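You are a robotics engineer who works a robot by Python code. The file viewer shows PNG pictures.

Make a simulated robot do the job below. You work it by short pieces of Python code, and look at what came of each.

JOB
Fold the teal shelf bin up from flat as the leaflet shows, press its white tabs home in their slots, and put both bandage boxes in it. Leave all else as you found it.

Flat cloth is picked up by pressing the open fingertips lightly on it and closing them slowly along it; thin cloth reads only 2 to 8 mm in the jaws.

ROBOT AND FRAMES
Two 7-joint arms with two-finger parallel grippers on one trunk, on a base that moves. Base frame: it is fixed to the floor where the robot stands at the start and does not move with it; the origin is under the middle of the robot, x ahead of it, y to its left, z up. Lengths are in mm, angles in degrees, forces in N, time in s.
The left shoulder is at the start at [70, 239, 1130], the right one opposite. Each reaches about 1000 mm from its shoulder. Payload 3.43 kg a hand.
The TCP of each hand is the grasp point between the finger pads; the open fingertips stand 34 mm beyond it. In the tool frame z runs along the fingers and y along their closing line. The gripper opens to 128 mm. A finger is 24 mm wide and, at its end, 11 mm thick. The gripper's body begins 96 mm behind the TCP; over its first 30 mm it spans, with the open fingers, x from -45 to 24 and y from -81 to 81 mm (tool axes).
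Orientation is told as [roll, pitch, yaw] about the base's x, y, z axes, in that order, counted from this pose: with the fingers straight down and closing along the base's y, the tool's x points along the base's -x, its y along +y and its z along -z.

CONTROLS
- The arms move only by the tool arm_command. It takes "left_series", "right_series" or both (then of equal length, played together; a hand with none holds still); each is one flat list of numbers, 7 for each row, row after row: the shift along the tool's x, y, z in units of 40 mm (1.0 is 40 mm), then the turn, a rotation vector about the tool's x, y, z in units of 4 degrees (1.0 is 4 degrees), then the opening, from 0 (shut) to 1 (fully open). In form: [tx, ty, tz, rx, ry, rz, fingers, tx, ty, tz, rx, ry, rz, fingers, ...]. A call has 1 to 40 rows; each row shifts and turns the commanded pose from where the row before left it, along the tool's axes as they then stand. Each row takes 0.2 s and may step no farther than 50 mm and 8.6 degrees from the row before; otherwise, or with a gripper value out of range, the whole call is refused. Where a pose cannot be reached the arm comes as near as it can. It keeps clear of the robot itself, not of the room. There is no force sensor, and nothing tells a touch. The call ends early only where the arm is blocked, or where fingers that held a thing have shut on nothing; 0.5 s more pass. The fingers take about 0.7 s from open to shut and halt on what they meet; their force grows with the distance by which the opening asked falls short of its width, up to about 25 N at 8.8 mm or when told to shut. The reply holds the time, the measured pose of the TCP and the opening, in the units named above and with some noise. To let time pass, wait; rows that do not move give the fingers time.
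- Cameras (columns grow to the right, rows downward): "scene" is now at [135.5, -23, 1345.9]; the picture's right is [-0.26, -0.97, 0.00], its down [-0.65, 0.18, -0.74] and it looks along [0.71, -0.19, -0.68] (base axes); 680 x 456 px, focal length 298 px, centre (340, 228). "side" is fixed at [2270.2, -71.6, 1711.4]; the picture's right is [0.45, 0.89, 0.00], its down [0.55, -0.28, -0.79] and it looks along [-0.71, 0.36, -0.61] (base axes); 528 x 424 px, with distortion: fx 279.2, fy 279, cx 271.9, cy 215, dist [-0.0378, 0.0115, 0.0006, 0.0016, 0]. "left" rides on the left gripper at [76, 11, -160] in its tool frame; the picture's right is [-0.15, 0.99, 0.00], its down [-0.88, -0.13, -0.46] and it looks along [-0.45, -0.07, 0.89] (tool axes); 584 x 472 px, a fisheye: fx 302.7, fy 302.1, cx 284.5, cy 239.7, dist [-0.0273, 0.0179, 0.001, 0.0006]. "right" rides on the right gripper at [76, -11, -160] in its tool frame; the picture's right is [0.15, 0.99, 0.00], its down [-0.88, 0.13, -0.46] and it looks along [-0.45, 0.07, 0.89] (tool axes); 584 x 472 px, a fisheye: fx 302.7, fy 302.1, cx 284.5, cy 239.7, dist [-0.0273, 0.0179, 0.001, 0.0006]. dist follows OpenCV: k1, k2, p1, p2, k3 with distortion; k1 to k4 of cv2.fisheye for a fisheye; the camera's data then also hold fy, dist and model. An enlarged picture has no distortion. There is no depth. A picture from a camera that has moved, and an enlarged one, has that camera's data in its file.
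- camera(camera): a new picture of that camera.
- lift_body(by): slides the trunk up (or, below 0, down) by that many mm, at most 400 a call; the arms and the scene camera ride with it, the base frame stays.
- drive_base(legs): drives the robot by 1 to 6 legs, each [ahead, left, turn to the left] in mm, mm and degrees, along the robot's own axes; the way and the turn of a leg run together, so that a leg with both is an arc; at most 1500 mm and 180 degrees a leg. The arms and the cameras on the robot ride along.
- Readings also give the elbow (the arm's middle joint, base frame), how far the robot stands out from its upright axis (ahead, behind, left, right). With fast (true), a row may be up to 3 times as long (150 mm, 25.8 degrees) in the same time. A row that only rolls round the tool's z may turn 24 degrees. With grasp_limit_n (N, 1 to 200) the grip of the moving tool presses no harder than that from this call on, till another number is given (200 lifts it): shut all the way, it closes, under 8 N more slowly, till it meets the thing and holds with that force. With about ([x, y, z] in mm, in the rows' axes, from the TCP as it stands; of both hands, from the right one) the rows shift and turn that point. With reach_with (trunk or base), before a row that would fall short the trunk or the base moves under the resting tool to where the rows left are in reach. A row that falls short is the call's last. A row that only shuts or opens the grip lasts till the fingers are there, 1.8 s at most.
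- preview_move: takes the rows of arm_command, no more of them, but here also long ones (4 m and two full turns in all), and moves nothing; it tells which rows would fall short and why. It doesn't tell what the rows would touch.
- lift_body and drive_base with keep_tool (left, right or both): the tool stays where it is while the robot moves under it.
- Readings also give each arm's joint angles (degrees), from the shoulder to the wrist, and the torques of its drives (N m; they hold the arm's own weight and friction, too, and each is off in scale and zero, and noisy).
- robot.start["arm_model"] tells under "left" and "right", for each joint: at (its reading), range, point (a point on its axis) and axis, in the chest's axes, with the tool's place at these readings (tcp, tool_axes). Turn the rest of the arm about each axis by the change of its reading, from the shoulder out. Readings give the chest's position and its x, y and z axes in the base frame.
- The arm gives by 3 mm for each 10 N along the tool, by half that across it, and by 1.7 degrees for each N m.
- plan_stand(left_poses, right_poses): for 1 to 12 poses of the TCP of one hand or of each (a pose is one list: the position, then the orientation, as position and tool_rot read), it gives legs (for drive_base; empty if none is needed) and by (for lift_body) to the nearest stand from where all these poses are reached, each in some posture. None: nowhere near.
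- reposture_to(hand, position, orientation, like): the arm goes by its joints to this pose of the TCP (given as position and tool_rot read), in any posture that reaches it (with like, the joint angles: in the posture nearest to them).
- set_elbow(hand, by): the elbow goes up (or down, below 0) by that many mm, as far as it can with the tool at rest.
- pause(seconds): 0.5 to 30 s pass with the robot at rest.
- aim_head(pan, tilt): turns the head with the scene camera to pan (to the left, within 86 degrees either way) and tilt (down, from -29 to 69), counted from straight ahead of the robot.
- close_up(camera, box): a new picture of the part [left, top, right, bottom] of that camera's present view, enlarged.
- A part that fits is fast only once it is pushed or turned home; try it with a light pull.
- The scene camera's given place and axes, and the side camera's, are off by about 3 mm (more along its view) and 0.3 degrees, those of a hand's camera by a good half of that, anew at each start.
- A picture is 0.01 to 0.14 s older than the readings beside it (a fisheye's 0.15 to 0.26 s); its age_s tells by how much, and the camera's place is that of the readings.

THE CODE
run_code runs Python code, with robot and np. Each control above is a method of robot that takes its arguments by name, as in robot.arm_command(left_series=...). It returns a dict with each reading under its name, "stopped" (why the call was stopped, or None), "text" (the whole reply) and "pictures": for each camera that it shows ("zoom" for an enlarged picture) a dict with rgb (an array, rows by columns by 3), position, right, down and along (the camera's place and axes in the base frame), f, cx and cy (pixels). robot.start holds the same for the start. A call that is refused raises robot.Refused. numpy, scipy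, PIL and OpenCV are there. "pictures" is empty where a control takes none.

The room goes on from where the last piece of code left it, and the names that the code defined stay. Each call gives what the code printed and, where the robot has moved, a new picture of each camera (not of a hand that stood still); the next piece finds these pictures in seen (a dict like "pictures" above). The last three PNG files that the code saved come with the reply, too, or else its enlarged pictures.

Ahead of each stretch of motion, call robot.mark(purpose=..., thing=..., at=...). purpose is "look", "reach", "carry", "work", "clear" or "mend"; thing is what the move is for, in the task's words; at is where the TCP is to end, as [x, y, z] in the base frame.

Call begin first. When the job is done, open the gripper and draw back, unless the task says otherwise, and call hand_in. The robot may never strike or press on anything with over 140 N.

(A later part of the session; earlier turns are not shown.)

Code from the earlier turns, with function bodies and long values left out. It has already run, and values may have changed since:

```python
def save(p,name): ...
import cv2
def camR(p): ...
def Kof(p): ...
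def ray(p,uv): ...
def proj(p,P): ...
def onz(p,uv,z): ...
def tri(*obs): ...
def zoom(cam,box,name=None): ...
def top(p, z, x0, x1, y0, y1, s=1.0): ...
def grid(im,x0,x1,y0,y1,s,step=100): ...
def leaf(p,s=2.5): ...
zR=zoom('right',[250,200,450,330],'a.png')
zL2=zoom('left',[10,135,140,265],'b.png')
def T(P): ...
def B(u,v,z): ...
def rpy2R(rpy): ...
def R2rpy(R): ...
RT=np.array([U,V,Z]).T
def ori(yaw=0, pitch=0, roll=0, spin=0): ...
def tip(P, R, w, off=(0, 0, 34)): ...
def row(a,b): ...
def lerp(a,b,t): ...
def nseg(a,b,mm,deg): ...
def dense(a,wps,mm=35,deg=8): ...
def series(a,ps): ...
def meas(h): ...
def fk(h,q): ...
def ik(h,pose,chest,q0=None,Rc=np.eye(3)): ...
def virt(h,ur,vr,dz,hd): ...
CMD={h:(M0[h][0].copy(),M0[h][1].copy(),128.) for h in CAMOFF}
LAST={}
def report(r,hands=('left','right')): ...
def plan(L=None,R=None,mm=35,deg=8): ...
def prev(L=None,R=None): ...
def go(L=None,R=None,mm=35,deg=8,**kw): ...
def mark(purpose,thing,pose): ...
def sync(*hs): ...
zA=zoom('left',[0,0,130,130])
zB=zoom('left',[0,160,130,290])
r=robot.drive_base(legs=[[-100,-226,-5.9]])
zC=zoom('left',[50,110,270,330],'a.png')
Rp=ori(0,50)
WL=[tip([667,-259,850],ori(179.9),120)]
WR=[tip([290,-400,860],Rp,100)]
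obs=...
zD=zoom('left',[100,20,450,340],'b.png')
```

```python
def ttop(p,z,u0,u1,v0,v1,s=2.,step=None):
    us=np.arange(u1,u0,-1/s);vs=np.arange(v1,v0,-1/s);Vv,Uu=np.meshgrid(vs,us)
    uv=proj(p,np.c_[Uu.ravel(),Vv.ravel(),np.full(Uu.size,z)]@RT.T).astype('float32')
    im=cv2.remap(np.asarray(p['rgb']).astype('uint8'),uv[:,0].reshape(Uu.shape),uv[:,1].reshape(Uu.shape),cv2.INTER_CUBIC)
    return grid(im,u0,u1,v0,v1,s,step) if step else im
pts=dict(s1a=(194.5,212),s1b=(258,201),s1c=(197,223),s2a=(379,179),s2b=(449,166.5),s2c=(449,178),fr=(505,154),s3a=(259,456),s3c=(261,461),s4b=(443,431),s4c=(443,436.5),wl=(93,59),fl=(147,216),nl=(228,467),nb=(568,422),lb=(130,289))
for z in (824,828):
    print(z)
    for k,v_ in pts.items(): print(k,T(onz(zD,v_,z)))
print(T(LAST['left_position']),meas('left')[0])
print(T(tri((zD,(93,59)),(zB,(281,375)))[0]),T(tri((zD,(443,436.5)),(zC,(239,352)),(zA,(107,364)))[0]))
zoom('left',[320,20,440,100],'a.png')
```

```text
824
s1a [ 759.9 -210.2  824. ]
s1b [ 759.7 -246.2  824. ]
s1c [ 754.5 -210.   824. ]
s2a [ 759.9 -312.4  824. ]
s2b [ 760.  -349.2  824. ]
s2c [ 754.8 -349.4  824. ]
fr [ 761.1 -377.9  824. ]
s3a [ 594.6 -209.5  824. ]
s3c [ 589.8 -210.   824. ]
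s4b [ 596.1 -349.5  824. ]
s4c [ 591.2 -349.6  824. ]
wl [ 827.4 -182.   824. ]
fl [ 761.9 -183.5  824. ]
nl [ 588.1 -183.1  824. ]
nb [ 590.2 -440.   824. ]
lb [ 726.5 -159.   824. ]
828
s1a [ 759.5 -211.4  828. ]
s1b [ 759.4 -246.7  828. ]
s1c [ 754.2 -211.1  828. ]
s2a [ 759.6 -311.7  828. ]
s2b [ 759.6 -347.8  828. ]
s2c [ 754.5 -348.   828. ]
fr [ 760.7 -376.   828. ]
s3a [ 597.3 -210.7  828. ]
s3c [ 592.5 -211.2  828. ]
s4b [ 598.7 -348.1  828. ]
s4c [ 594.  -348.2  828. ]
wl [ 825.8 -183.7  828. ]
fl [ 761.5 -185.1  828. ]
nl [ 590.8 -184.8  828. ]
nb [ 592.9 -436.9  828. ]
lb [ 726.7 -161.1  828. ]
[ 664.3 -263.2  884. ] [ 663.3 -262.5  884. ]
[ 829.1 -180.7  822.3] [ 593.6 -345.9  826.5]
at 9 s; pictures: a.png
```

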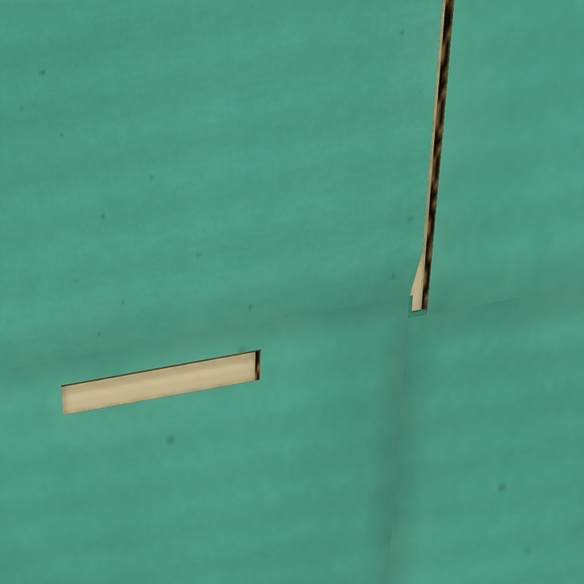

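```python
im=ttop(zD,824,570,850,-300,-260,2).astype(float).mean((1,2));us=np.arange(850,570,-0.5)
from scipy.ndimage import gaussian_filter1d as gf
g=gf(im,4)-gf(im,30)
print([(us[i],round(g[i],1)) for i in range(1,len(g)-1) if g[i]<g[i-1] and g[i]<g[i+1] and g[i]<-1.2])
im=ttop(zD,824,690,740,-430,-340,2).astype(float).mean((0,2));vs=np.arange(-340,-430,-0.5);g=gf(im,4)-gf(im,30);print(vs[np.argmin(g)])
half=[(152,99),(152,91),(223,91),(223,-91),(152,-91),(178,-102),(178,-141),(152,-153),(87,-159)]
OUT=np.array(half+[(-a,b) for a,b in half[::-1]],float)
OUTD=np.vstack([np.linspace(OUT[i],OUT[(i+1)%len(OUT)],40) for i in range(len(OUT))])
path=[(675,-281,0),(640,-277,7),(605,-268,20),(575,-257,36),(550,-246,53),(532,-234,71),(523,-220,90)]
def r2(a):a=np.radians(a);return np.array([[np.cos(a),-np.sin(a)],[np.sin(a),np.cos(a)]])
for u_,v_,f in path:
    P=OUTD@r2(-f).T+[u_,v_]
    print(f,[round(np.min(np.linalg.norm(P-o,axis=1))) for o in ([727,-159],[722,-466],[740,-466])],P.min(0),P.max(0))
sync('left')
W=[tip([667,-259,832],ori(179.9),121),tip([667,-259,821],ori(179.9),121)+(4,)]
CMD['left']=CMD['left'][:2]+(120,);W=[w[:2]+(120,)+w[3:] for w in W]
mark('reach','teal shelf bin',W[-1]);go(L=W)
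zE=zoom('left',[100,20,450,340],'b.png')
```

```text
[(np.float64(837.5), np.float64(-40.4)), (np.float64(764.0), np.float64(-4.4)), (np.float64(709.5), np.float64(-1.8)), (np.float64(701.5), np.float64(-2.2)), (np.float64(693.5), np.float64(-1.9)), (np.float64(686.0), np.float64(-2.4)), (np.float64(678.5), np.float64(-3.3)), (np.float64(671.5), np.float64(-2.3)), (np.float64(586.0), np.float64(-6.1)), (np.float64(576.5), np.float64(-1.3))]
-429.5
0 [23, 26, 26] [ 452. -440.] [ 898. -182.]
7 [29, 20, 20] [ 407.6 -447.4] [ 872.4 -159.5]
20 [45, 4, 17] [ 364.3 -463.8] [ 845.7 -106.2]
36 [70, 19, 33] [ 341.1 -475.7] [808.9 -52.3]
53 [95, 56, 67] [ 330.3 -478.9] [756.9 -13.1]
71 [110, 60, 71] [ 337.8 -474.5] [690.6   6.5]
90 [105, 110, 128] [ 364. -443.] [622.   3.]
t 10.2 stopped None chest [-144.1 -198.6 1130.2]
left tip [ 666.2 -260.   823.4] err [-0.7 -1.   2.4] rot [-0.   0.1 -0.2] w 120.9 q [ 85.  15. -83.  46. -98.  91.  47.] tq [31.   3.   6.2  0.4 -0.3 -0.3  0.3] elbow [ 411.  -35. 1098.]
at 10 s; pictures: scene, left, side, b.png
```

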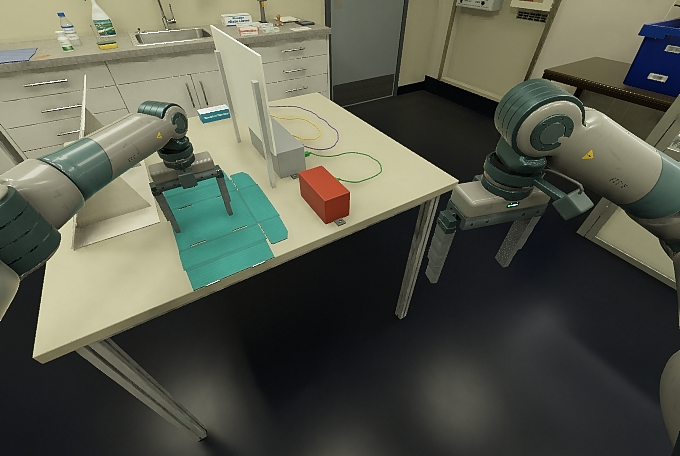

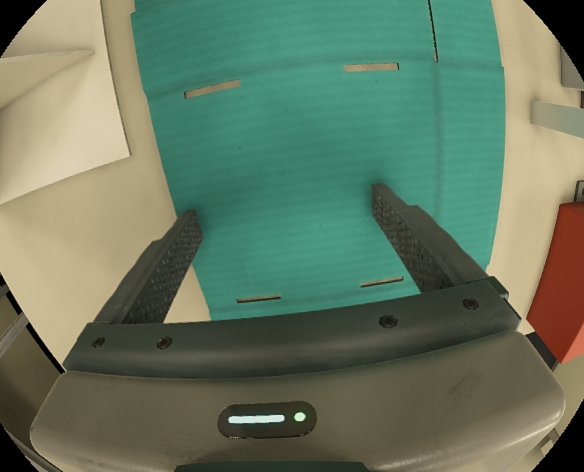

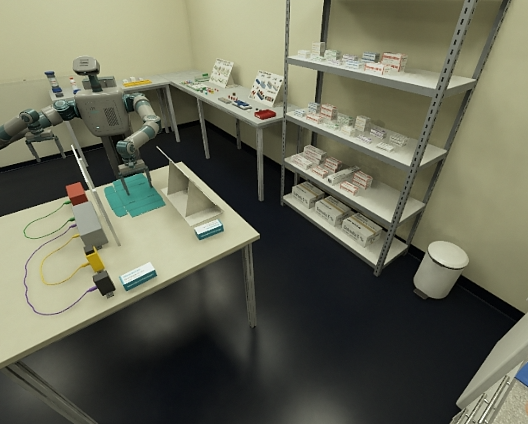

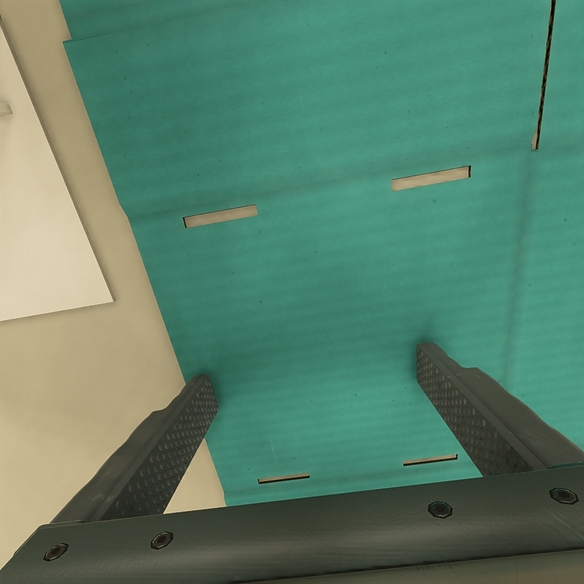

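```python
path=[(675,-281,0),(640,-273,7),(605,-256,20),(575,-243,36),(550,-233,53),(532,-226,71),(523,-220,90)]
def Lhold(u_,v_,f,z=819.5):
    p=r2(-f)@[-8,22]+[u_,v_];return tip([*p,z],ori(179.9-f),120)
W=[Lhold(*p) for p in path]
if prev(L=W):
    mark('carry','teal shelf bin',W[-1]);go(L=W[:3],mm=12,deg=4)
zF=zoom('left',[100,20,450,340],'b.png')
```

```text
preview: every row is in reach
t 12.3 stopped None chest [-145.2 -200.  1130.4]
left tip [ 605.4 -233.5  822.5] err [ 0.  -0.8  3. ] rot [-0.2 -0.5  0.3] w 121.0 q [ 83.  26. -83.  72. -97.  91.  42.] tq [25.5  3.6  6.3  0.4  0.2  0.2  0.3] elbow [ 410.   52. 1088.]
at 12 s; pictures: scene, left, side, b.png
```

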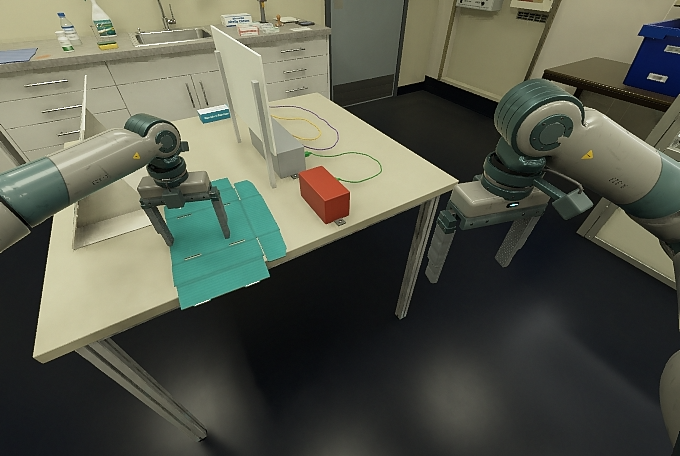

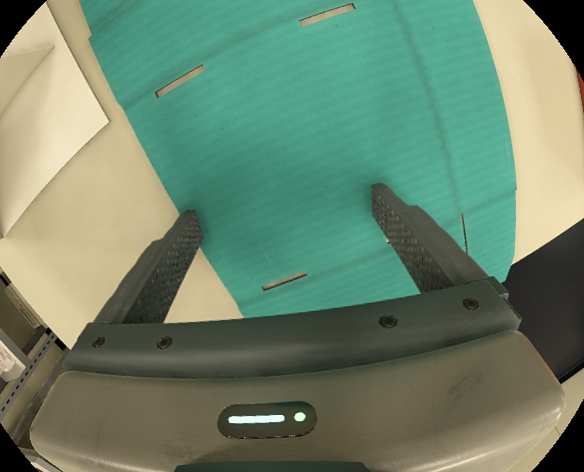

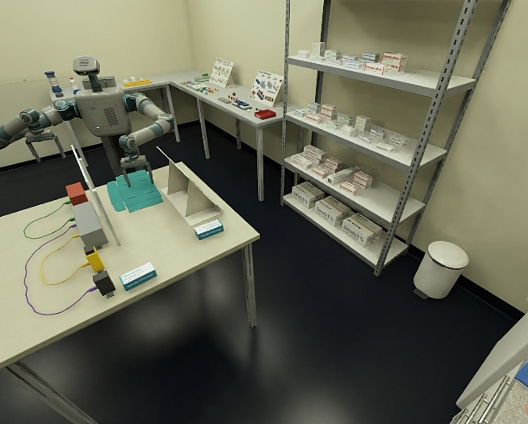

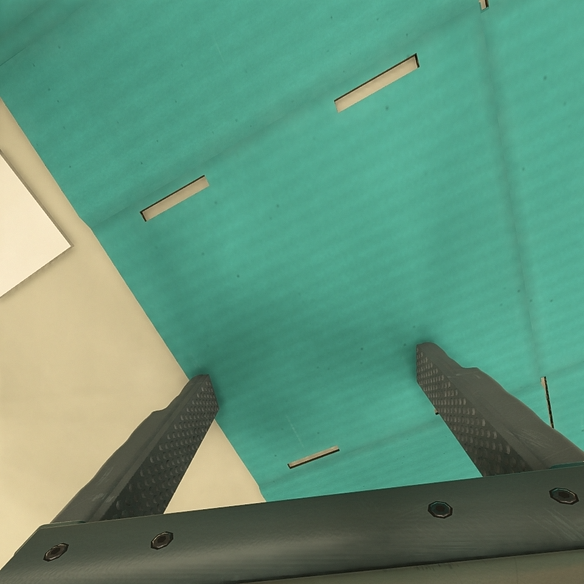

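```python
def fit2(model,P):
    model=np.array(model,float);P=np.array(P)[:,:2];mc=model.mean(0);pc=P.mean(0)
    H=(model-mc).T@(P-pc);a=np.degrees(np.arctan2(H[0,1]-H[1,0],H[0,0]+H[1,1]));c=pc-r2(a)@mc
    return c,-a,np.abs(model@r2(a).T+c-P).max()
SL=[(85,70.8),(85,-68.5),(-85,70.8)]
print(fit2(SL,T(onz(zE,[(182.5,216),(471,165.5),(259,484)],823.4))))
print(fit2(SL+[(-86,-98)],T(onz(zF,[(140,211),(417,53),(290,469),(544,377)],822.5))))
for zz in (zE,zF): print(T(zz['position']))
zoom('left',[340,150,440,250],'a.png');zoom('left',[140,175,240,275],'b.png');zoom('side',[95,135,183,215],'c.png')
```

```text
(array([ 675.1, -279.8]), np.float64(0.14006227552939593), np.float64(1.0601179400023284))
(array([ 632.6, -264.4]), np.float64(4.231218906172836), np.float64(0.7152309654389342))
[ 742.6 -271.3 1017.2]
[ 671.4 -268.8 1017.3]
at 12 s; pictures: a.png, b.png, c.png
```

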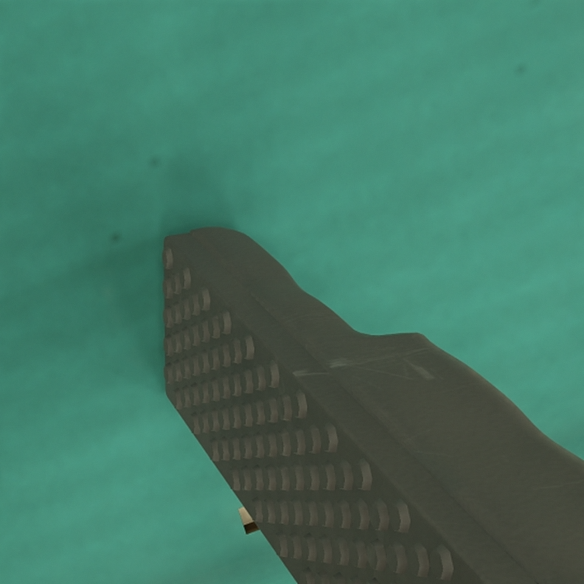

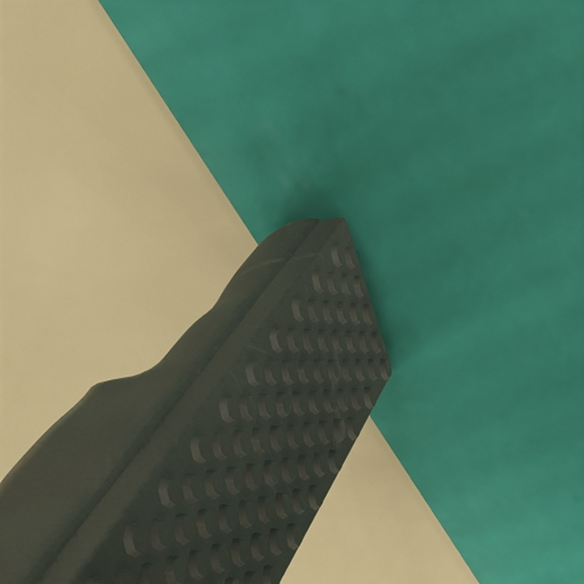

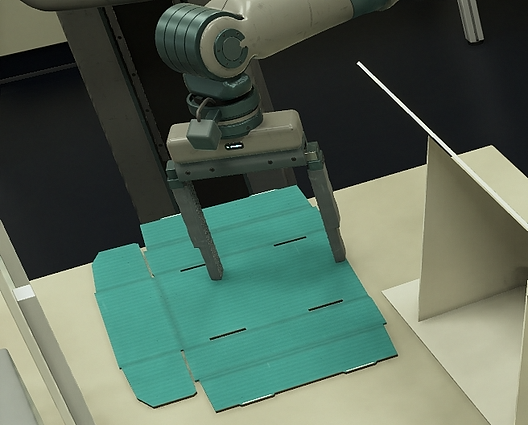

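```python
PV=np.array([-11.4,92.3])
def bl(piv,f,ab): return np.array(piv)+r2(-f)@(np.array(ab)-PV)
def Lpiv(piv,yaw,z=820,tilt=1.5): return tip([*piv,z],ori(yaw,0,tilt),120,off=(0,-66,34))
def Rpush(piv,f,a,b,yaw,pitch=10,gap=0,depth=15):
    m=np.radians(yaw+f);e=11*abs(np.cos(m))+12.2*abs(np.sin(m))
    return tip([*bl(piv,f,(a,b-e-gap)),821.5],ori(yaw,pitch),0,off=(0,0,34-depth))
t=Lpiv((628,-171),160);print(t[0]+t[1]@[0,-66,34],t[0]+t[1]@[0,66,34],CMD['left'][0]+CMD['left'][1]@[0,-66,34])
sync('right')
R0w=Rpush((628,-171),4.2,-199,-91,0,gap=22)
keys=[((627.5,-171),4.2,160),((621,-169),10,158),((613,-167),17,154),((610,-167),24,149),((610,-167),30,144),((610,-167),36,139)]
WL=[Lpiv(p,y) for p,f,y in keys];WR=[Rpush(p,f,-199,-91,-0.6*f,depth=15+0.6*i) for i,(p,f,y) in enumerate(keys)]
fin=[Rpush((610,-180),60,-105,-158,0),Rpush((610,-190),90,-105,-158,0)]
print(R0w[0],WR[-1][0],fin[-1][0])
prev(L=[CMD['left']]+WL+[Lpiv((610,-180),118),Lpiv((610,-190),90)],R=[R0w]+WR+fin)
if prev(L=[CMD['left']]+WL,R=[R0w]+WR):
    mark('reach','teal shelf bin',R0w);go(R=[R0w])
    zoom('right',[150,100,450,340],'a.png')
```

```text
[ 628. -171.  820.] [ 582.9 -295.   823.5] [ 627.7 -170.6  819.5]
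[ 421.7 -373.8  840.2] [ 339.9 -215.1  837.3] [344.2 -96.4 840.2]
preview: every row is in reach
preview: every row is in reach
t 15.6 stopped None chest [-143.8 -199.1 1132.5]
right tip [ 428.9 -372.2  809.7] err [1.3 1.7 3. ] rot [-0.1  0.1  0.2] w 0.0 q [  77.   18.  -81.  103. -111.   93. -115.] tq [25.4  0.1 11.8  2.9 -0.2 -0.1  0. ] elbow [ 211. -662. 1042.]
at 16 s; pictures: scene, right, side, a.png
```

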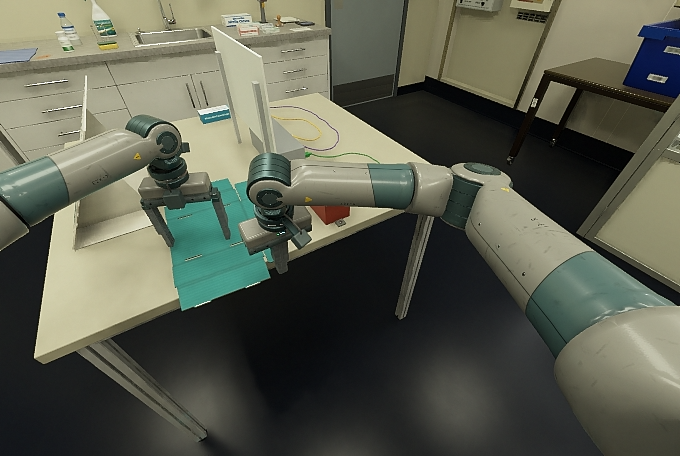

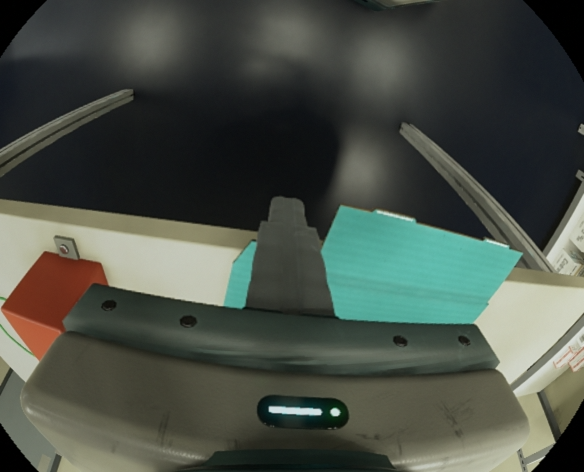

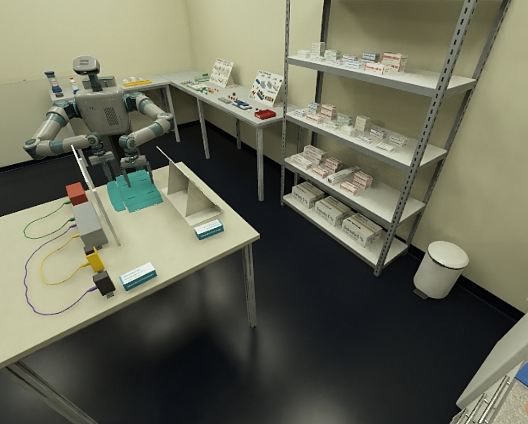

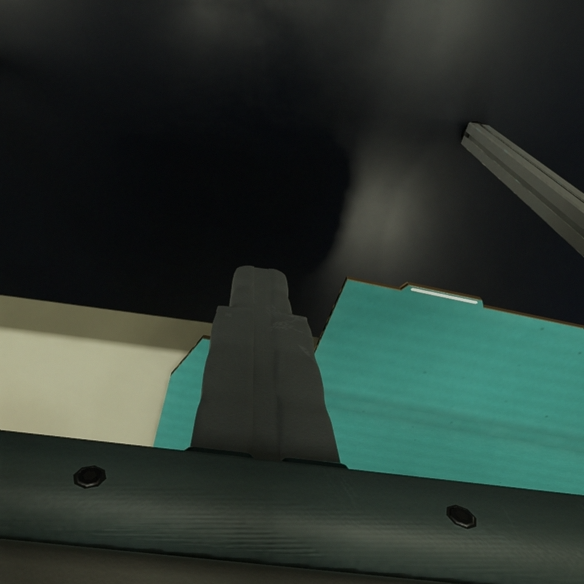

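```python
zz=zoom('right',[150,100,450,340])
print(T(onz(zz,[(347,280),(205,340)],823)),bl((628,-171),4.2,(-220,-91)),bl((628,-171),4.2,(-178,-141)),T(onz(zz,[(3,328),(185,348)],820)))
print(meas('left')[0],meas('right')[0])
mark('work','teal shelf bin',WR[-1]);go(L=WL,R=WR,mm=16,deg=3)
zF=zoom('left',[100,20,450,340],'b.png');zoom('side',[90,135,183,215],'c.png');
```

```text
[[ 410.8 -338.3  823. ]
 [ 449.3 -390.   823. ]] [ 406.5 -338.5] [ 444.8 -391.5] [[ 459.9 -477.1  820. ]
 [ 457.5 -398.5  820. ]]
[ 603.9 -233.8  857.4] [ 423.  -372.2  843.2]
t 19.3 stopped None chest [-143.4 -197.6 1129.7]
left tip [ 565.9 -213.9  825.2] err [-0.9  2.6  3.5] rot [ 0.5 -0.1 -0. ] w 121.1 q [ 84.  31. -84.  82. -95.  91.  26.] tq [27.1  2.4  8.5 -0.3  0.2 -0.6  0.3] elbow [ 408.   89. 1091.]
right tip [ 343.8 -216.1  805.4] err [-1.7  1.2  1.6] rot [-0.1 -0.2  0. ] w 0.0 q [  80.   -0.  -88.  107. -109.   98.  -69.] tq [23.1 -1.4 11.4  2.8 -0.2 -0.  -0.1] elbow [ 267. -536. 1053.]
at 19 s; pictures: scene, right, left, side, b.png, c.png
```

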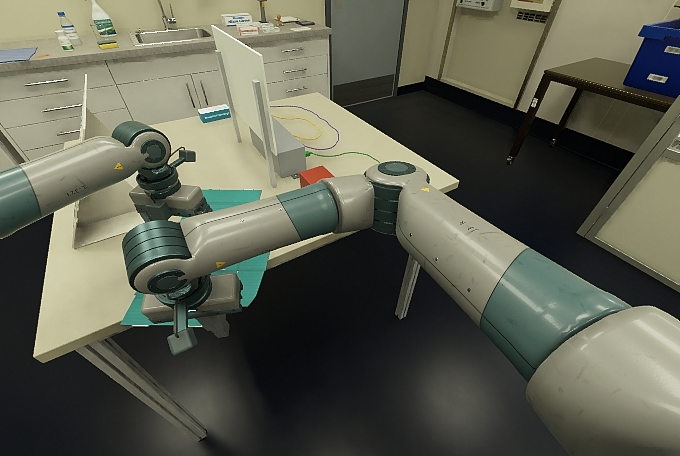

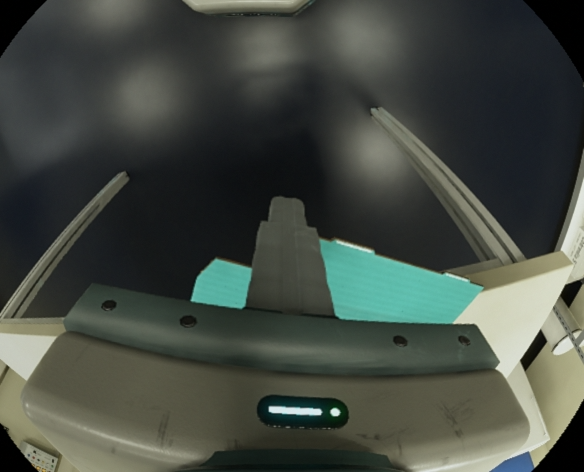

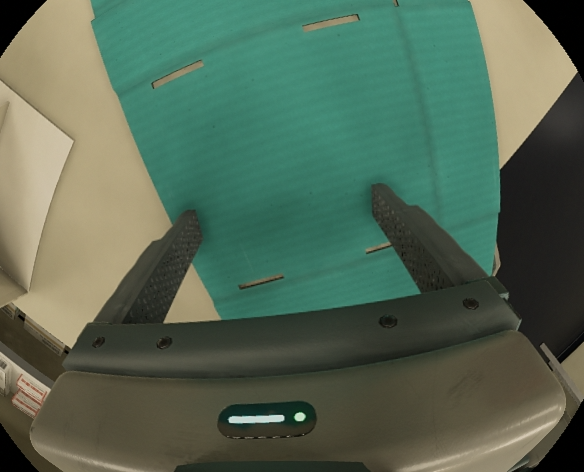

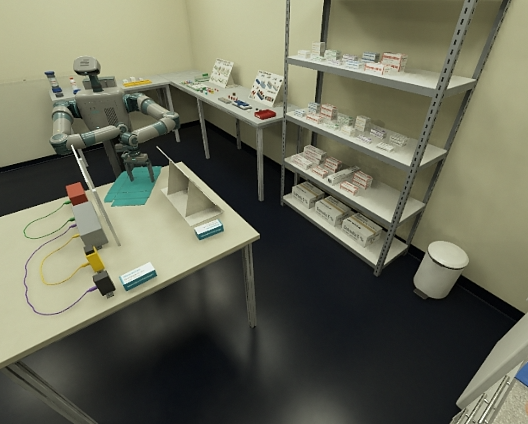

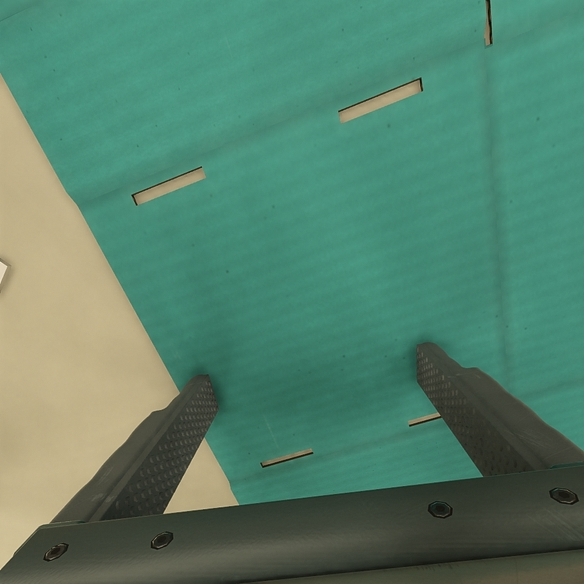

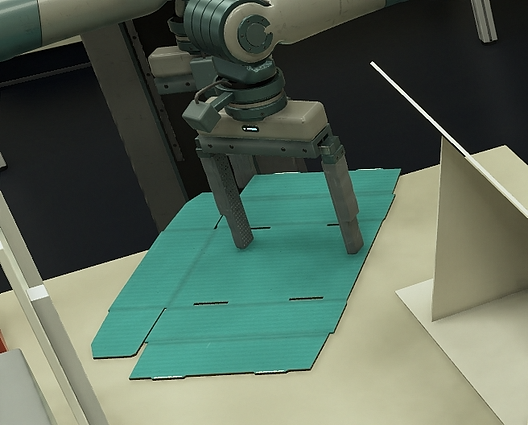

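```python
c,f,e=fit2(SL+[(86,-98)],T(onz(zF,[(132,194),(422,78),(263,467),(490,45)],823)));print(c,f,e)
p,R=meas('left');piv=(p+R@[0,-66,34])[:2];print(piv,r2(f)@(piv-c),r2(f)@((p+R@[0,66,34])[:2]-c))
p,R=meas('right');print(r2(f)@((p+R@[0,0,17])[:2]-c))
```

```text
[ 583.8 -244.7] 31.655599097980645 0.645286903343731
[ 609.2 -164.1] [-20.7  82. ] [-42.1 -48.2]
[-222.3 -102.1]
at 19 s; pictures: none, as the robot has not moved
```

```python
PV=np.array([-20.7,82.]);p0=np.array([609.5,-165.])
def Rat(ab,yaw): return tip([*bl(p0,31.7,ab),821.5],ori(yaw,10),0,off=(0,0,34-16))
pre=[Rat((-216,-150),-16),Rat((-195,-176),-10),Rat((-155,-188),-5),Rpush(p0,31.7,-102,-158,0,gap=6)]
ts=np.linspace(0,1,10)
WR=[Rpush(p0+t*np.array([-12,-11]),31.7+58.3*t,-102-20*t,-158,0,depth=15+4*t) for t in ts]
WL=[Lpiv(np.array([610,-167])+t*np.array([-12,-11]),139-49*t) for t in ts]
if prev(L=[CMD['left']]*4+WL,R=pre+WR):
    mark('work','teal shelf bin',WR[-1]);go(R=pre,mm=30);go(L=WL,R=WR,mm=17,deg=3)
zF=zoom('left',[100,20,450,340],'b.png');zoom('side',[90,135,183,215],'c.png');
```

```text
preview: every row is in reach
t 21.4 stopped None chest [-143.3 -198.1 1129.7]
right tip [ 406.3 -341.4  807.6] err [1.  3.5 0.9] rot [0.1 0.2 0.1] w 0.0 q [  82.   17.  -88.  106. -107.   88. -108.] tq [25.  -0.2 11.7  2.  -0.1 -0.1 -0.1] elbow [ 222. -653. 1072.]
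t 25.7 stopped None chest [-144.2 -196.7 1129. ]
left tip [ 534.4 -176.8  823.4] err [1.9 1.2 1.7] rot [ 0.1 -0.7  0.4] w 121.1 q [ 84.  37. -85.  92. -94.  91. -18.] tq [23.6  0.8  7.8  1.3  0.7 -0.7  0.3] elbow [ 398.  133. 1089.]
right tip [346.1 -74.3 805.8] err [-2.5  0.4  3. ] rot [0.1 0.1 0.1] w 0.0 q [  81.  -16.  -90.   92. -109.   93.  -89.] tq [21.7 -2.3 11.7  2.6 -0.2 -0.1  0. ] elbow [ 273. -410. 1065.]
at 26 s; pictures: scene, right, left, side, b.png, c.png
```

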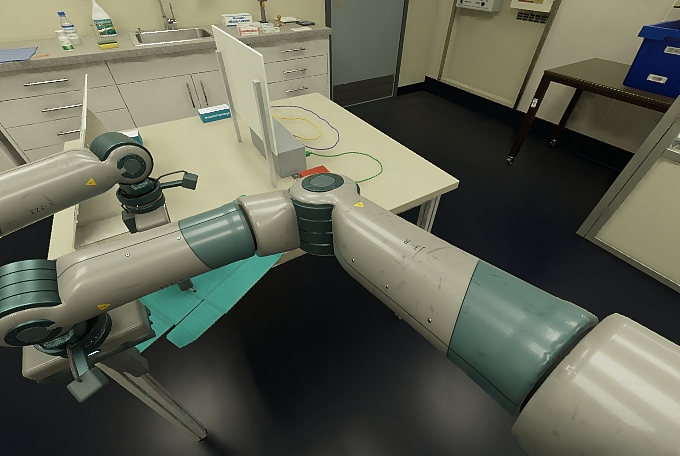

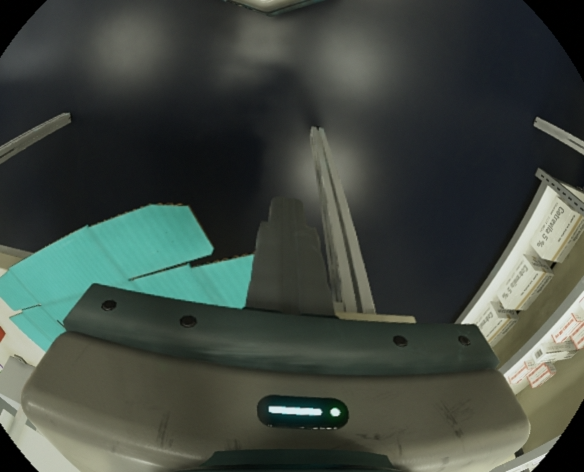

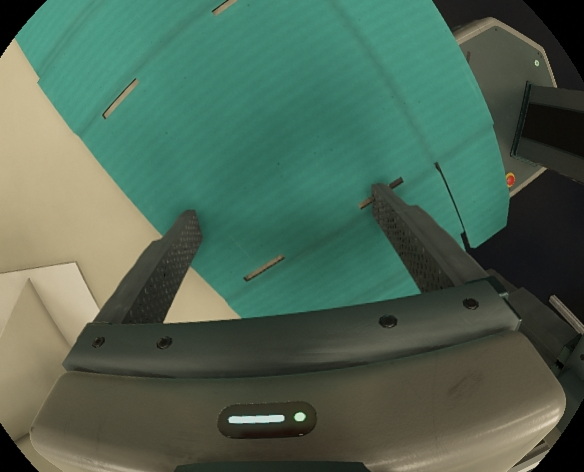

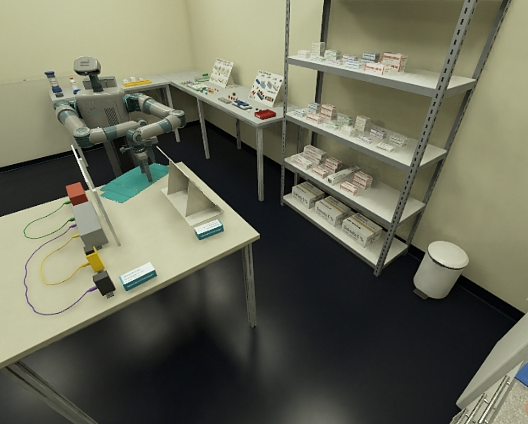

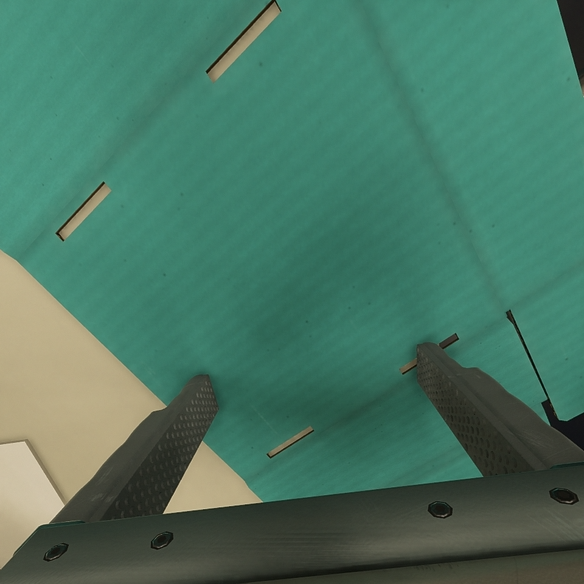

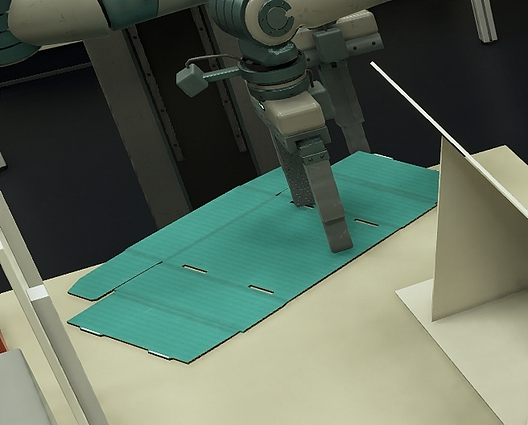

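```python
c,f,e=fit2([(85,70.8),(85,-32),(-85,70.8),(-86,-98)],T(onz(zF,[(56,233),(206,71),(270,458),(508,311)],823)));print(c,f,e)
p,R=meas('left');piv=(p+R@[0,-66,34])[:2];print(p+R@[0,-66,34],r2(f)@(piv-c),r2(f)@((p+R@[0,66,34])[:2]-c))
p,R=meas('right');print(r2(f)@((p+R@[0,0,17])[:2]-c))
print(T(LAST['left_position']),CMD['left'][0])
```

```text
[ 548.7 -230. ] 62.11389733893449 0.6386443390024681
[ 600.4 -176.4  822.5] [-23.3  70.8] [-84.3 -46.3]
[-233.8 -108.9]
[ 535.  -176.7  857.2] [ 532.9 -178.   855.7]
at 26 s; pictures: none, as the robot has not moved
```

```python
BC,BF=c.copy(),f
def bp(a,b,z=821.5): return [*(BC+r2(-BF)@[a,b]),z]
uc,vc=424,-225
sync('right');CMD['right']=CMD['right'][:2]+(0,)
def chk(h,W):
    ch=T(LAST['chest position']);Rc=RT.T@np.array(LAST['chest axes']).T;q=np.array(LAST[h+'_joint angles'])
    for w in W:
        q,e,pts=ik(h,w,ch,q,Rc);print(h,(w[0]+34*w[1][:,2]).round(),q.round(),round(e,1),'elbow',pts[3].round(),'wrist',pts[5].round())
for sp in (-90,90):
    WR=[tip([315,-110,812],ori(4,22,0,sp*0.15),0),tip([312,-190,815],ori(10,50,0,sp*0.5),0),tip([345,-280,820],ori(20,76,0,sp*0.82),30),tip(bp(0,-185),ori(90-BF,90,0,sp),40),tip(bp(0,-136),ori(90-BF,90,0,sp),40),tip([uc-38,vc,822],ori(0,90,0,sp),40),tip([uc-29,vc,846],ori(0,50,0,sp),40),tip([uc+25,vc,870],ori(0,50,0,sp),40)]
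    prev(R=WR);chk('right',WR)
```

```text
preview: right hand would fall short: row 3, 4, 5, 6, 7 (row 3: joint 5 at its end (1 is at the shoulder); short by 69.0 mm and 25.0 degrees; another posture of the arm reaches the last pose; with reach_with the robot looks for a place from which the rows are in reach)
right [ 315. -110.  812.] [  79.  -11.  -93.  111. -122.   97.  -67.] 0.0 elbow [ 274. -450. 1049.] wrist [ 214. -117. 1062.]
right [ 312. -190.  815.] [  89.   -6. -118.  135. -154.   98.  -12.] 0.0 elbow [ 278. -493. 1108.] wrist [ 108. -226.  989.]
right [ 345. -280.  820.] [ 105.  -22. -147.  138. -164.  106.   51.] 69.2 elbow [ 271. -382. 1202.] wrist [  90. -287.  932.]
right [ 385. -317.  822.] [ 104.  -20. -147.  133. -164.  108.   67.] 138.5 elbow [ 274. -400. 1198.] wrist [ 118. -284.  922.]
right [ 429. -294.  822.] [ 106.  -20. -147.  126. -164.  100.   66.] 133.2 elbow [ 271. -393. 1210.] wrist [ 160. -269.  916.]
right [ 386. -225.  822.] [  93.  -23. -144.  120. -164.  115.   63.] 38.8 elbow [ 276. -376. 1126.] wrist [ 131. -217.  865.]
right [ 395. -225.  846.] [ 107.   -8. -124.  126. -142.   81.   44.] 0.0 elbow [ 268. -475. 1233.] wrist [ 188. -225. 1020.]
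right [ 449. -225.  870.] [ 109.   -6. -122.  118. -139.   73.   37.] 0.0 elbow [ 261. -490. 1253.] wrist [ 242. -225. 1044.]
preview: right hand would fall short: row 3, 4, 5, 6, 7 (row 3: the arm would meet the robot's body; short by 61.0 mm and 26.0 degrees; another posture of the arm reaches the last pose; with reach_with the robot looks for a place from which the rows are in reach)
right [ 315. -110.  812.] [  83.  -11.  -96.  111. -119.   93.  -91.] 0.0 elbow [ 278. -449. 1077.] wrist [ 214. -117. 1062.]
right [ 312. -190.  815.] [  94.   -9. -121.  135. -152.   94.  -96.] 0.0 elbow [ 280. -473. 1143.] wrist [ 108. -226.  989.]
right [ 345. -280.  820.] [ 105.  -22. -147.  138. -164.  106.  -96.] 69.2 elbow [ 271. -382. 1202.] wrist [  90. -287.  932.]
right [ 385. -317.  822.] [ 104.  -20. -147.  133. -164.  108. -113.] 138.5 elbow [ 274. -400. 1198.] wrist [ 118. -284.  922.]
right [ 429. -294.  822.] [ 106.  -20. -147.  126. -164.  100. -114.] 133.2 elbow [ 271. -393. 1210.] wrist [ 160. -269.  916.]
right [ 386. -225.  822.] [  93.  -23. -144.  120. -164.  115. -117.] 38.8 elbow [ 276. -376. 1126.] wrist [ 131. -217.  865.]
right [ 395. -225.  846.] [ 107.   -8. -124.  126. -142.   81. -136.] 0.0 elbow [ 268. -475. 1233.] wrist [ 188. -225. 1020.]
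right [ 449. -225.  870.] [ 109.   -6. -122.  118. -139.   73. -143.] 0.0 elbow [ 261. -490. 1253.] wrist [ 242. -225. 1044.]
at 26 s; pictures: scene, side
```

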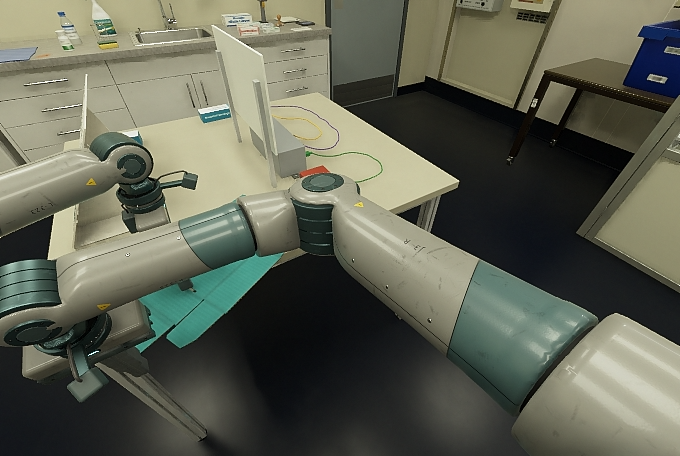

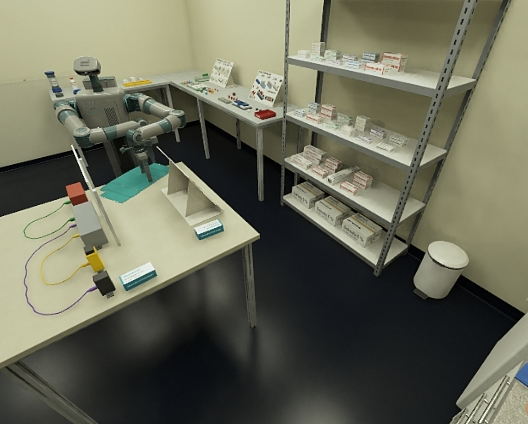

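```python
PV=np.array([-23.3,70.8]);p0=np.array([600.4,-176.4])+[-22,-22]
WL=[Lpiv(np.array([598,-178])+[-22,-22],90)]
WR=[Rpush(p0,62.1,-203,-91,15,pitch=20,gap=14)]
fin=Rpush(p0+[6,0],90,-200,-91,0,pitch=28)
print(WR[0][0],fin[0])
if prev(L=WL,R=WR+[fin]):
    mark('work','teal shelf bin',WR[-1]);go(L=WL,R=WR,mm=10,deg=4)
zF=zoom('left',[100,20,450,340],'b.png')
```

```text
[ 320.  -130.2  839.4] [401.5 -21.7 838.3]
preview: every row is in reach
t 28.0 stopped None chest [-143.5 -197.  1130.4]
left tip [ 512.2 -198.7  823.4] err [1.5 1.2 1.6] rot [ 0.2 -1.1  0.3] w 121.3 q [ 84.  35. -86.  96. -95.  91. -13.] tq [22.4  1.2  8.2  1.5  1.  -0.6  0.3] elbow [ 400.  122. 1092.]
right tip [ 331.8 -126.1  807.5] err [0.6 1.3 0.2] rot [-0.3  0.2 -0. ] w 0.0 q [  82.   -7.  -94.  111. -118.   89.  -93.] tq [21.1 -1.2 11.5  1.9 -0.4 -0.1 -0.1] elbow [ 273. -482. 1069.]
at 28 s; pictures: scene, right, left, side, b.png
```

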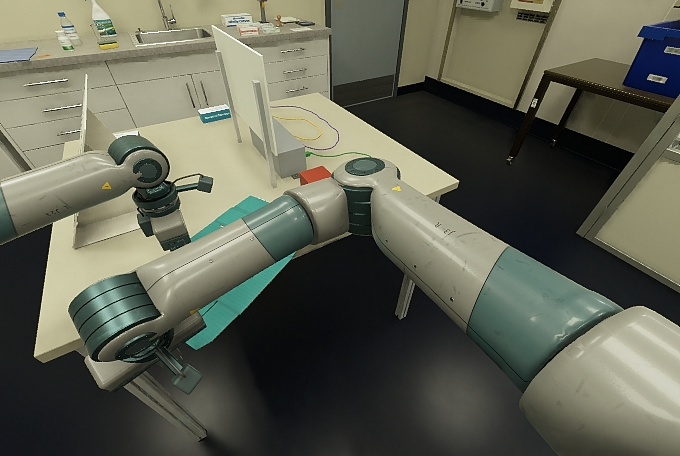

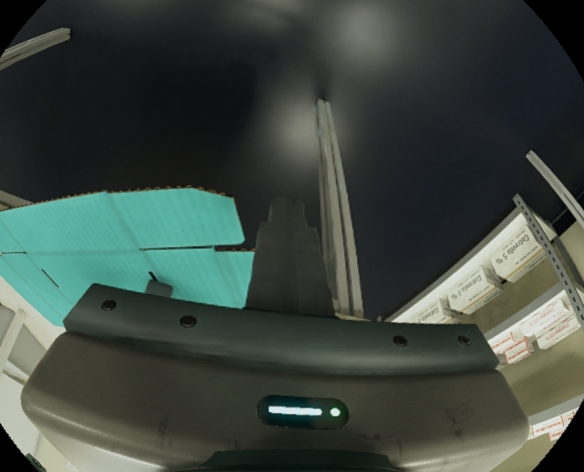

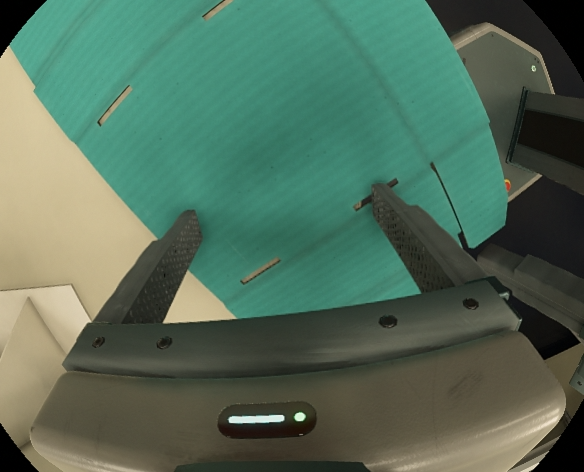

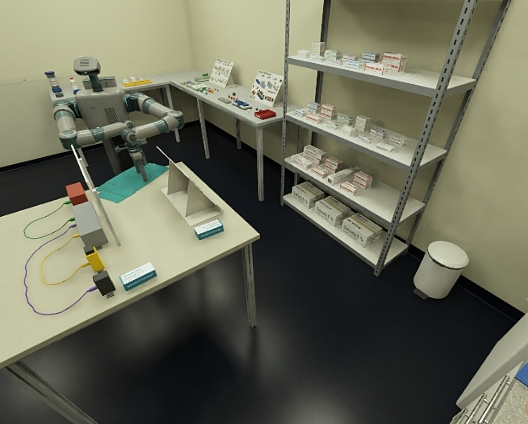

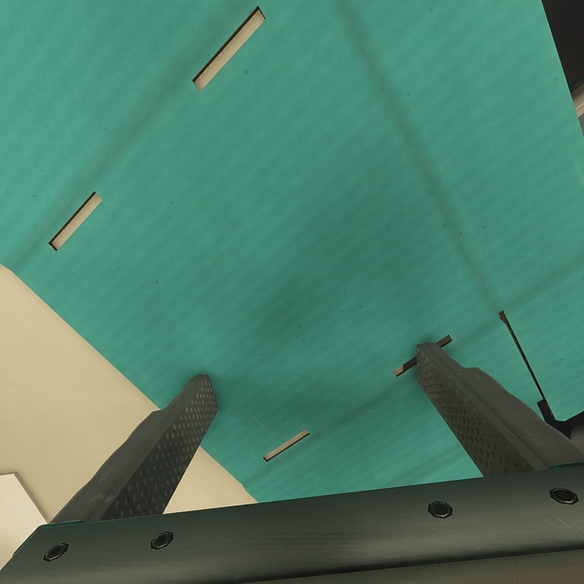

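```python
c,f,e=fit2([(85,70.8),(85,-32),(85,-68.5),(-85,70.8),(-86,-98)],T(onz(zF,[(49,243),(192,80),(259,6),(266,461),(502,311)],822.5)));print(c,f,e)
p,R=meas('left');p0=(p+R@[0,-66,34])[:2];PV=r2(f)@(p0-c);print(p0,PV)
ts=np.linspace(0,1,7)
WR=[Rpush(p0+t*np.array([6,2]),f+(90-f)*t,-201,-91,15*(1-t),pitch=20+5*t,depth=15+3*t) for t in ts]
WL=[Lpiv((576,-200),90,z=820.5,tilt=2.3)]
print(WR[0][0],WR[-1][0])
if prev(L=WL,R=WR):
    mark('work','teal shelf bin',WR[-1]);go(L=WL*7,R=WR,mm=13,deg=4)
zF=zoom('left',[100,20,450,340],'b.png')
```

```text
[ 531.4 -250.2] 61.14864215303557 1.125641480527804
[ 578.2 -198.4] [-22.8  66. ]
[ 335.7 -126.7  839.4] [408.2 -18.2 836. ]
preview: right hand would fall short: row 7 (row 7: joint 2 at its end (1 is at the shoulder); short by 6.0 mm and 1.0 degrees; no clear posture reaches the last pose from here; it does with the base 71.0 mm ahead and 71.0 to the left; it does with the tool turned by [8.0, 12.0, 4.0] degrees about the base axes; with reach_with the robot looks for a place from which the rows are in reach)
at 28 s; pictures: scene, side, b.png
```

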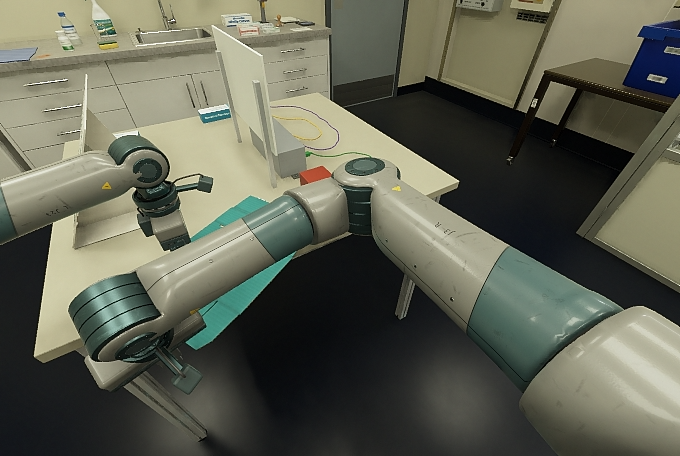

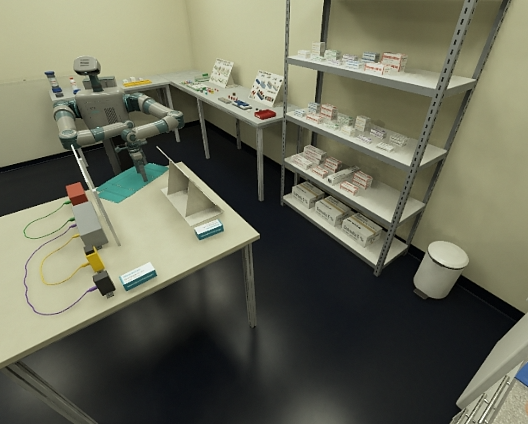

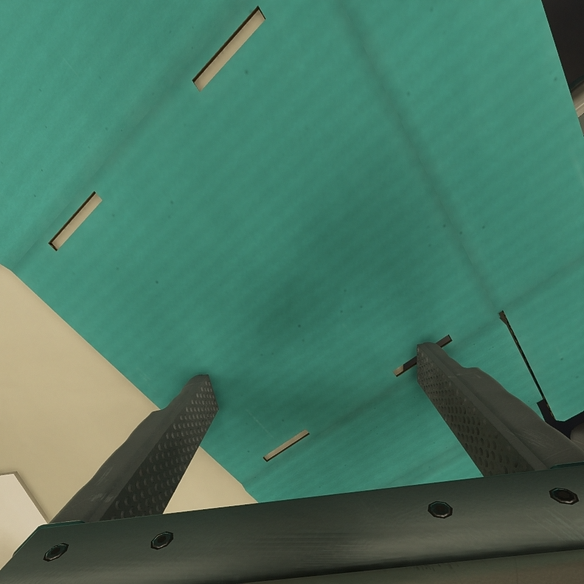

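```python
WR=[Rpush(p0+t*np.array([6,2]),f+(90-f)*t,-203,-91,15+5*t,pitch=20+2*t,depth=15+3*t) for t in ts]
if prev(L=WL,R=WR):
    mark('work','teal shelf bin',WR[-1]);go(L=WL*7,R=WR,mm=13,deg=4)
zF=zoom('left',[100,20,450,340],'b.png')
```

```text
preview: every row is in reach
t 31.8 stopped None chest [-143.4 -196.8 1130. ]
left tip [ 510.9 -198.2  824.1] err [0.3 1.8 0.9] rot [-0.  -1.   0.1] w 121.1 q [ 84.  35. -85.  95. -94.  92. -14.] tq [23.3  2.5  8.5  0.3  0.4 -0.6  0.3] elbow [ 400.  120. 1090.]
right tip [419.1 -14.4 801.9] err [ 0.8 -0.6 -2.9] rot [ 0.1 -0.   0.1] w 0.0 q [  82.  -20.  -94.   83. -118.   80. -110.] tq [22.3 -3.3 12.1  1.8 -0.6 -0.5 -0.1] elbow [ 271. -385. 1072.]
at 32 s; pictures: scene, right, side, b.png
```

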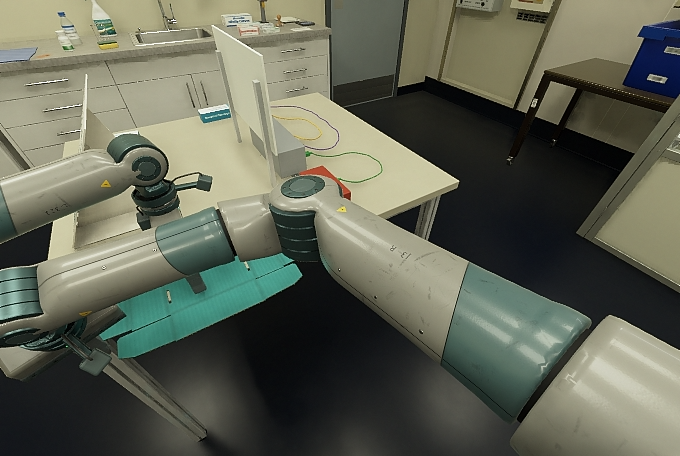

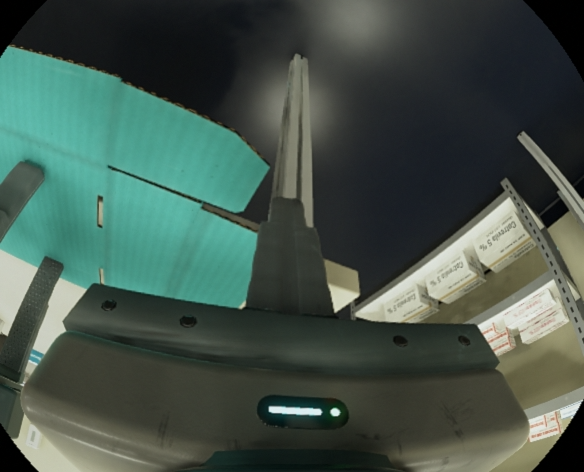

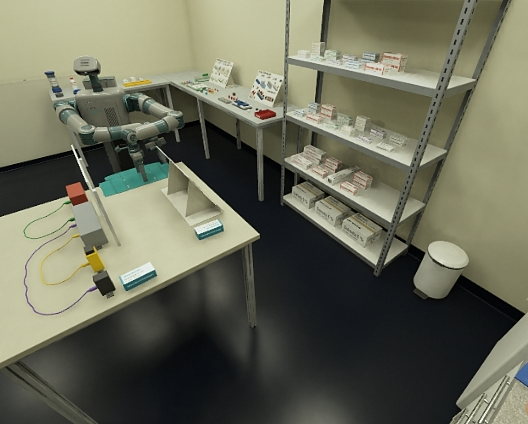

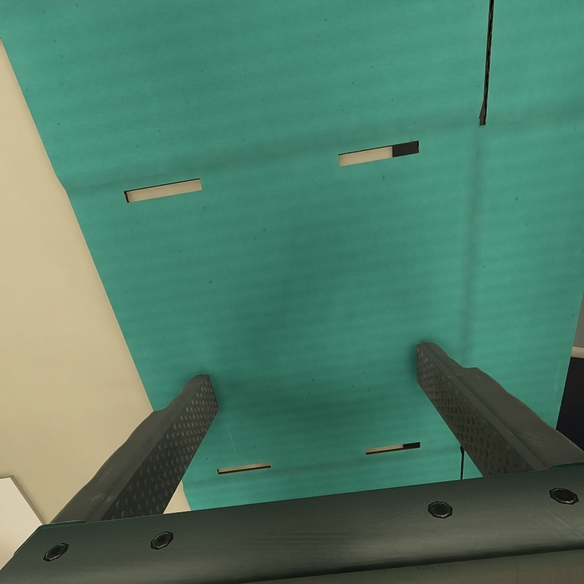

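```python
c,f,e=fit2([(85,70.8),(85,-32),(85,-68.5),(-85,70.8),(86,-98),(-86,-98)],T(onz(zF,[(123,191),(338,153),(419,141),(219,474),(483,125),(461,447)],822.5)));print(c,f,e)
print('edge',T(onz(zF,[(393,151),(403,447)],819.5)))
BC,BF=c.copy(),f
# bin frame: origin at the middle of the back crease on the table, x to the open front, y left
def setbin(c,f):
    global O,BY
    O=np.r_[np.array(c)+r2(-f)@[0,-97.5],819.7];BY=90-f
setbin(c,f);print(O,BY)
def bn(x,y,z): return O+np.r_[r2(BY)@[x,y],z]
def nb(P): P=np.atleast_2d(P)-O; return np.squeeze(np.c_[P[:,:2]@r2(BY),P[:,2]])
CORN=(-12,0,34)
def Rc(x,y,z,yaw=0,pitch=50,w=0,off=CORN,roll=0,spin=0): return tip(bn(x,y,z),ori(yaw+BY,pitch,roll,spin),w,off)
WL=[Lpiv((576,-200),90,z=828,tilt=1),tip(bn(139,14,8),ori(90+BY),80)+(20,),tip(bn(139,14,6),ori(90+BY),80),tip(bn(139,14,-2.5),ori(90+BY,0,-0.4),80)+(4,)]
WR=[Rc(-50,205,-14,18,26),Rc(-85,160,-14,14,34),Rc(-85,50,-20,4,46),Rc(-68,8,-25),Rc(-44,0,-25)]
if prev(L=WL,R=WR+[Rc(10,0,47)]):
    mark('reach','back wall of the shelf bin',WR[-1]);go(L=WL,R=WR,mm=30)
zF=zoom('left',[100,20,450,340],'b.png');zoom('side',[90,135,183,215],'c.png');
```

```text
[ 516.1 -220.4] 90.38682599435772 2.16080274515096
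edge [[ 457.6 -303.5  819.5]
 [ 457.6 -135.9  819.5]]
[ 418.6 -219.7  819.7] -0.38682599435772147
preview: every row is in reach
t 34.8 stopped None chest [-145.5 -197.6 1130.3]
left tip [ 556.6 -204.2  822.7] err [-0.9  2.5  5.5] rot [-0.   0.3  0. ] w 80.7 q [ 84.  32. -85.  86. -95.  91. -21.] tq [22.2  3.8  6.7 -0.2 -0.9 -0.6  0.3] elbow [ 404.  102. 1090.]
right tip [ 368.5 -217.9  784.7] err [ 1.5  1.4 -0.8] rot [-0.  -0.2  0.2] w 0.0 q [  88.   -5. -120.  125. -152.   95.  -54.] tq [21.6  0.3 10.2  2.5 -0.6  0.4 -0.1] elbow [ 274. -499. 1103.]
at 35 s; pictures: scene, right, left, side, b.png, c.png
```

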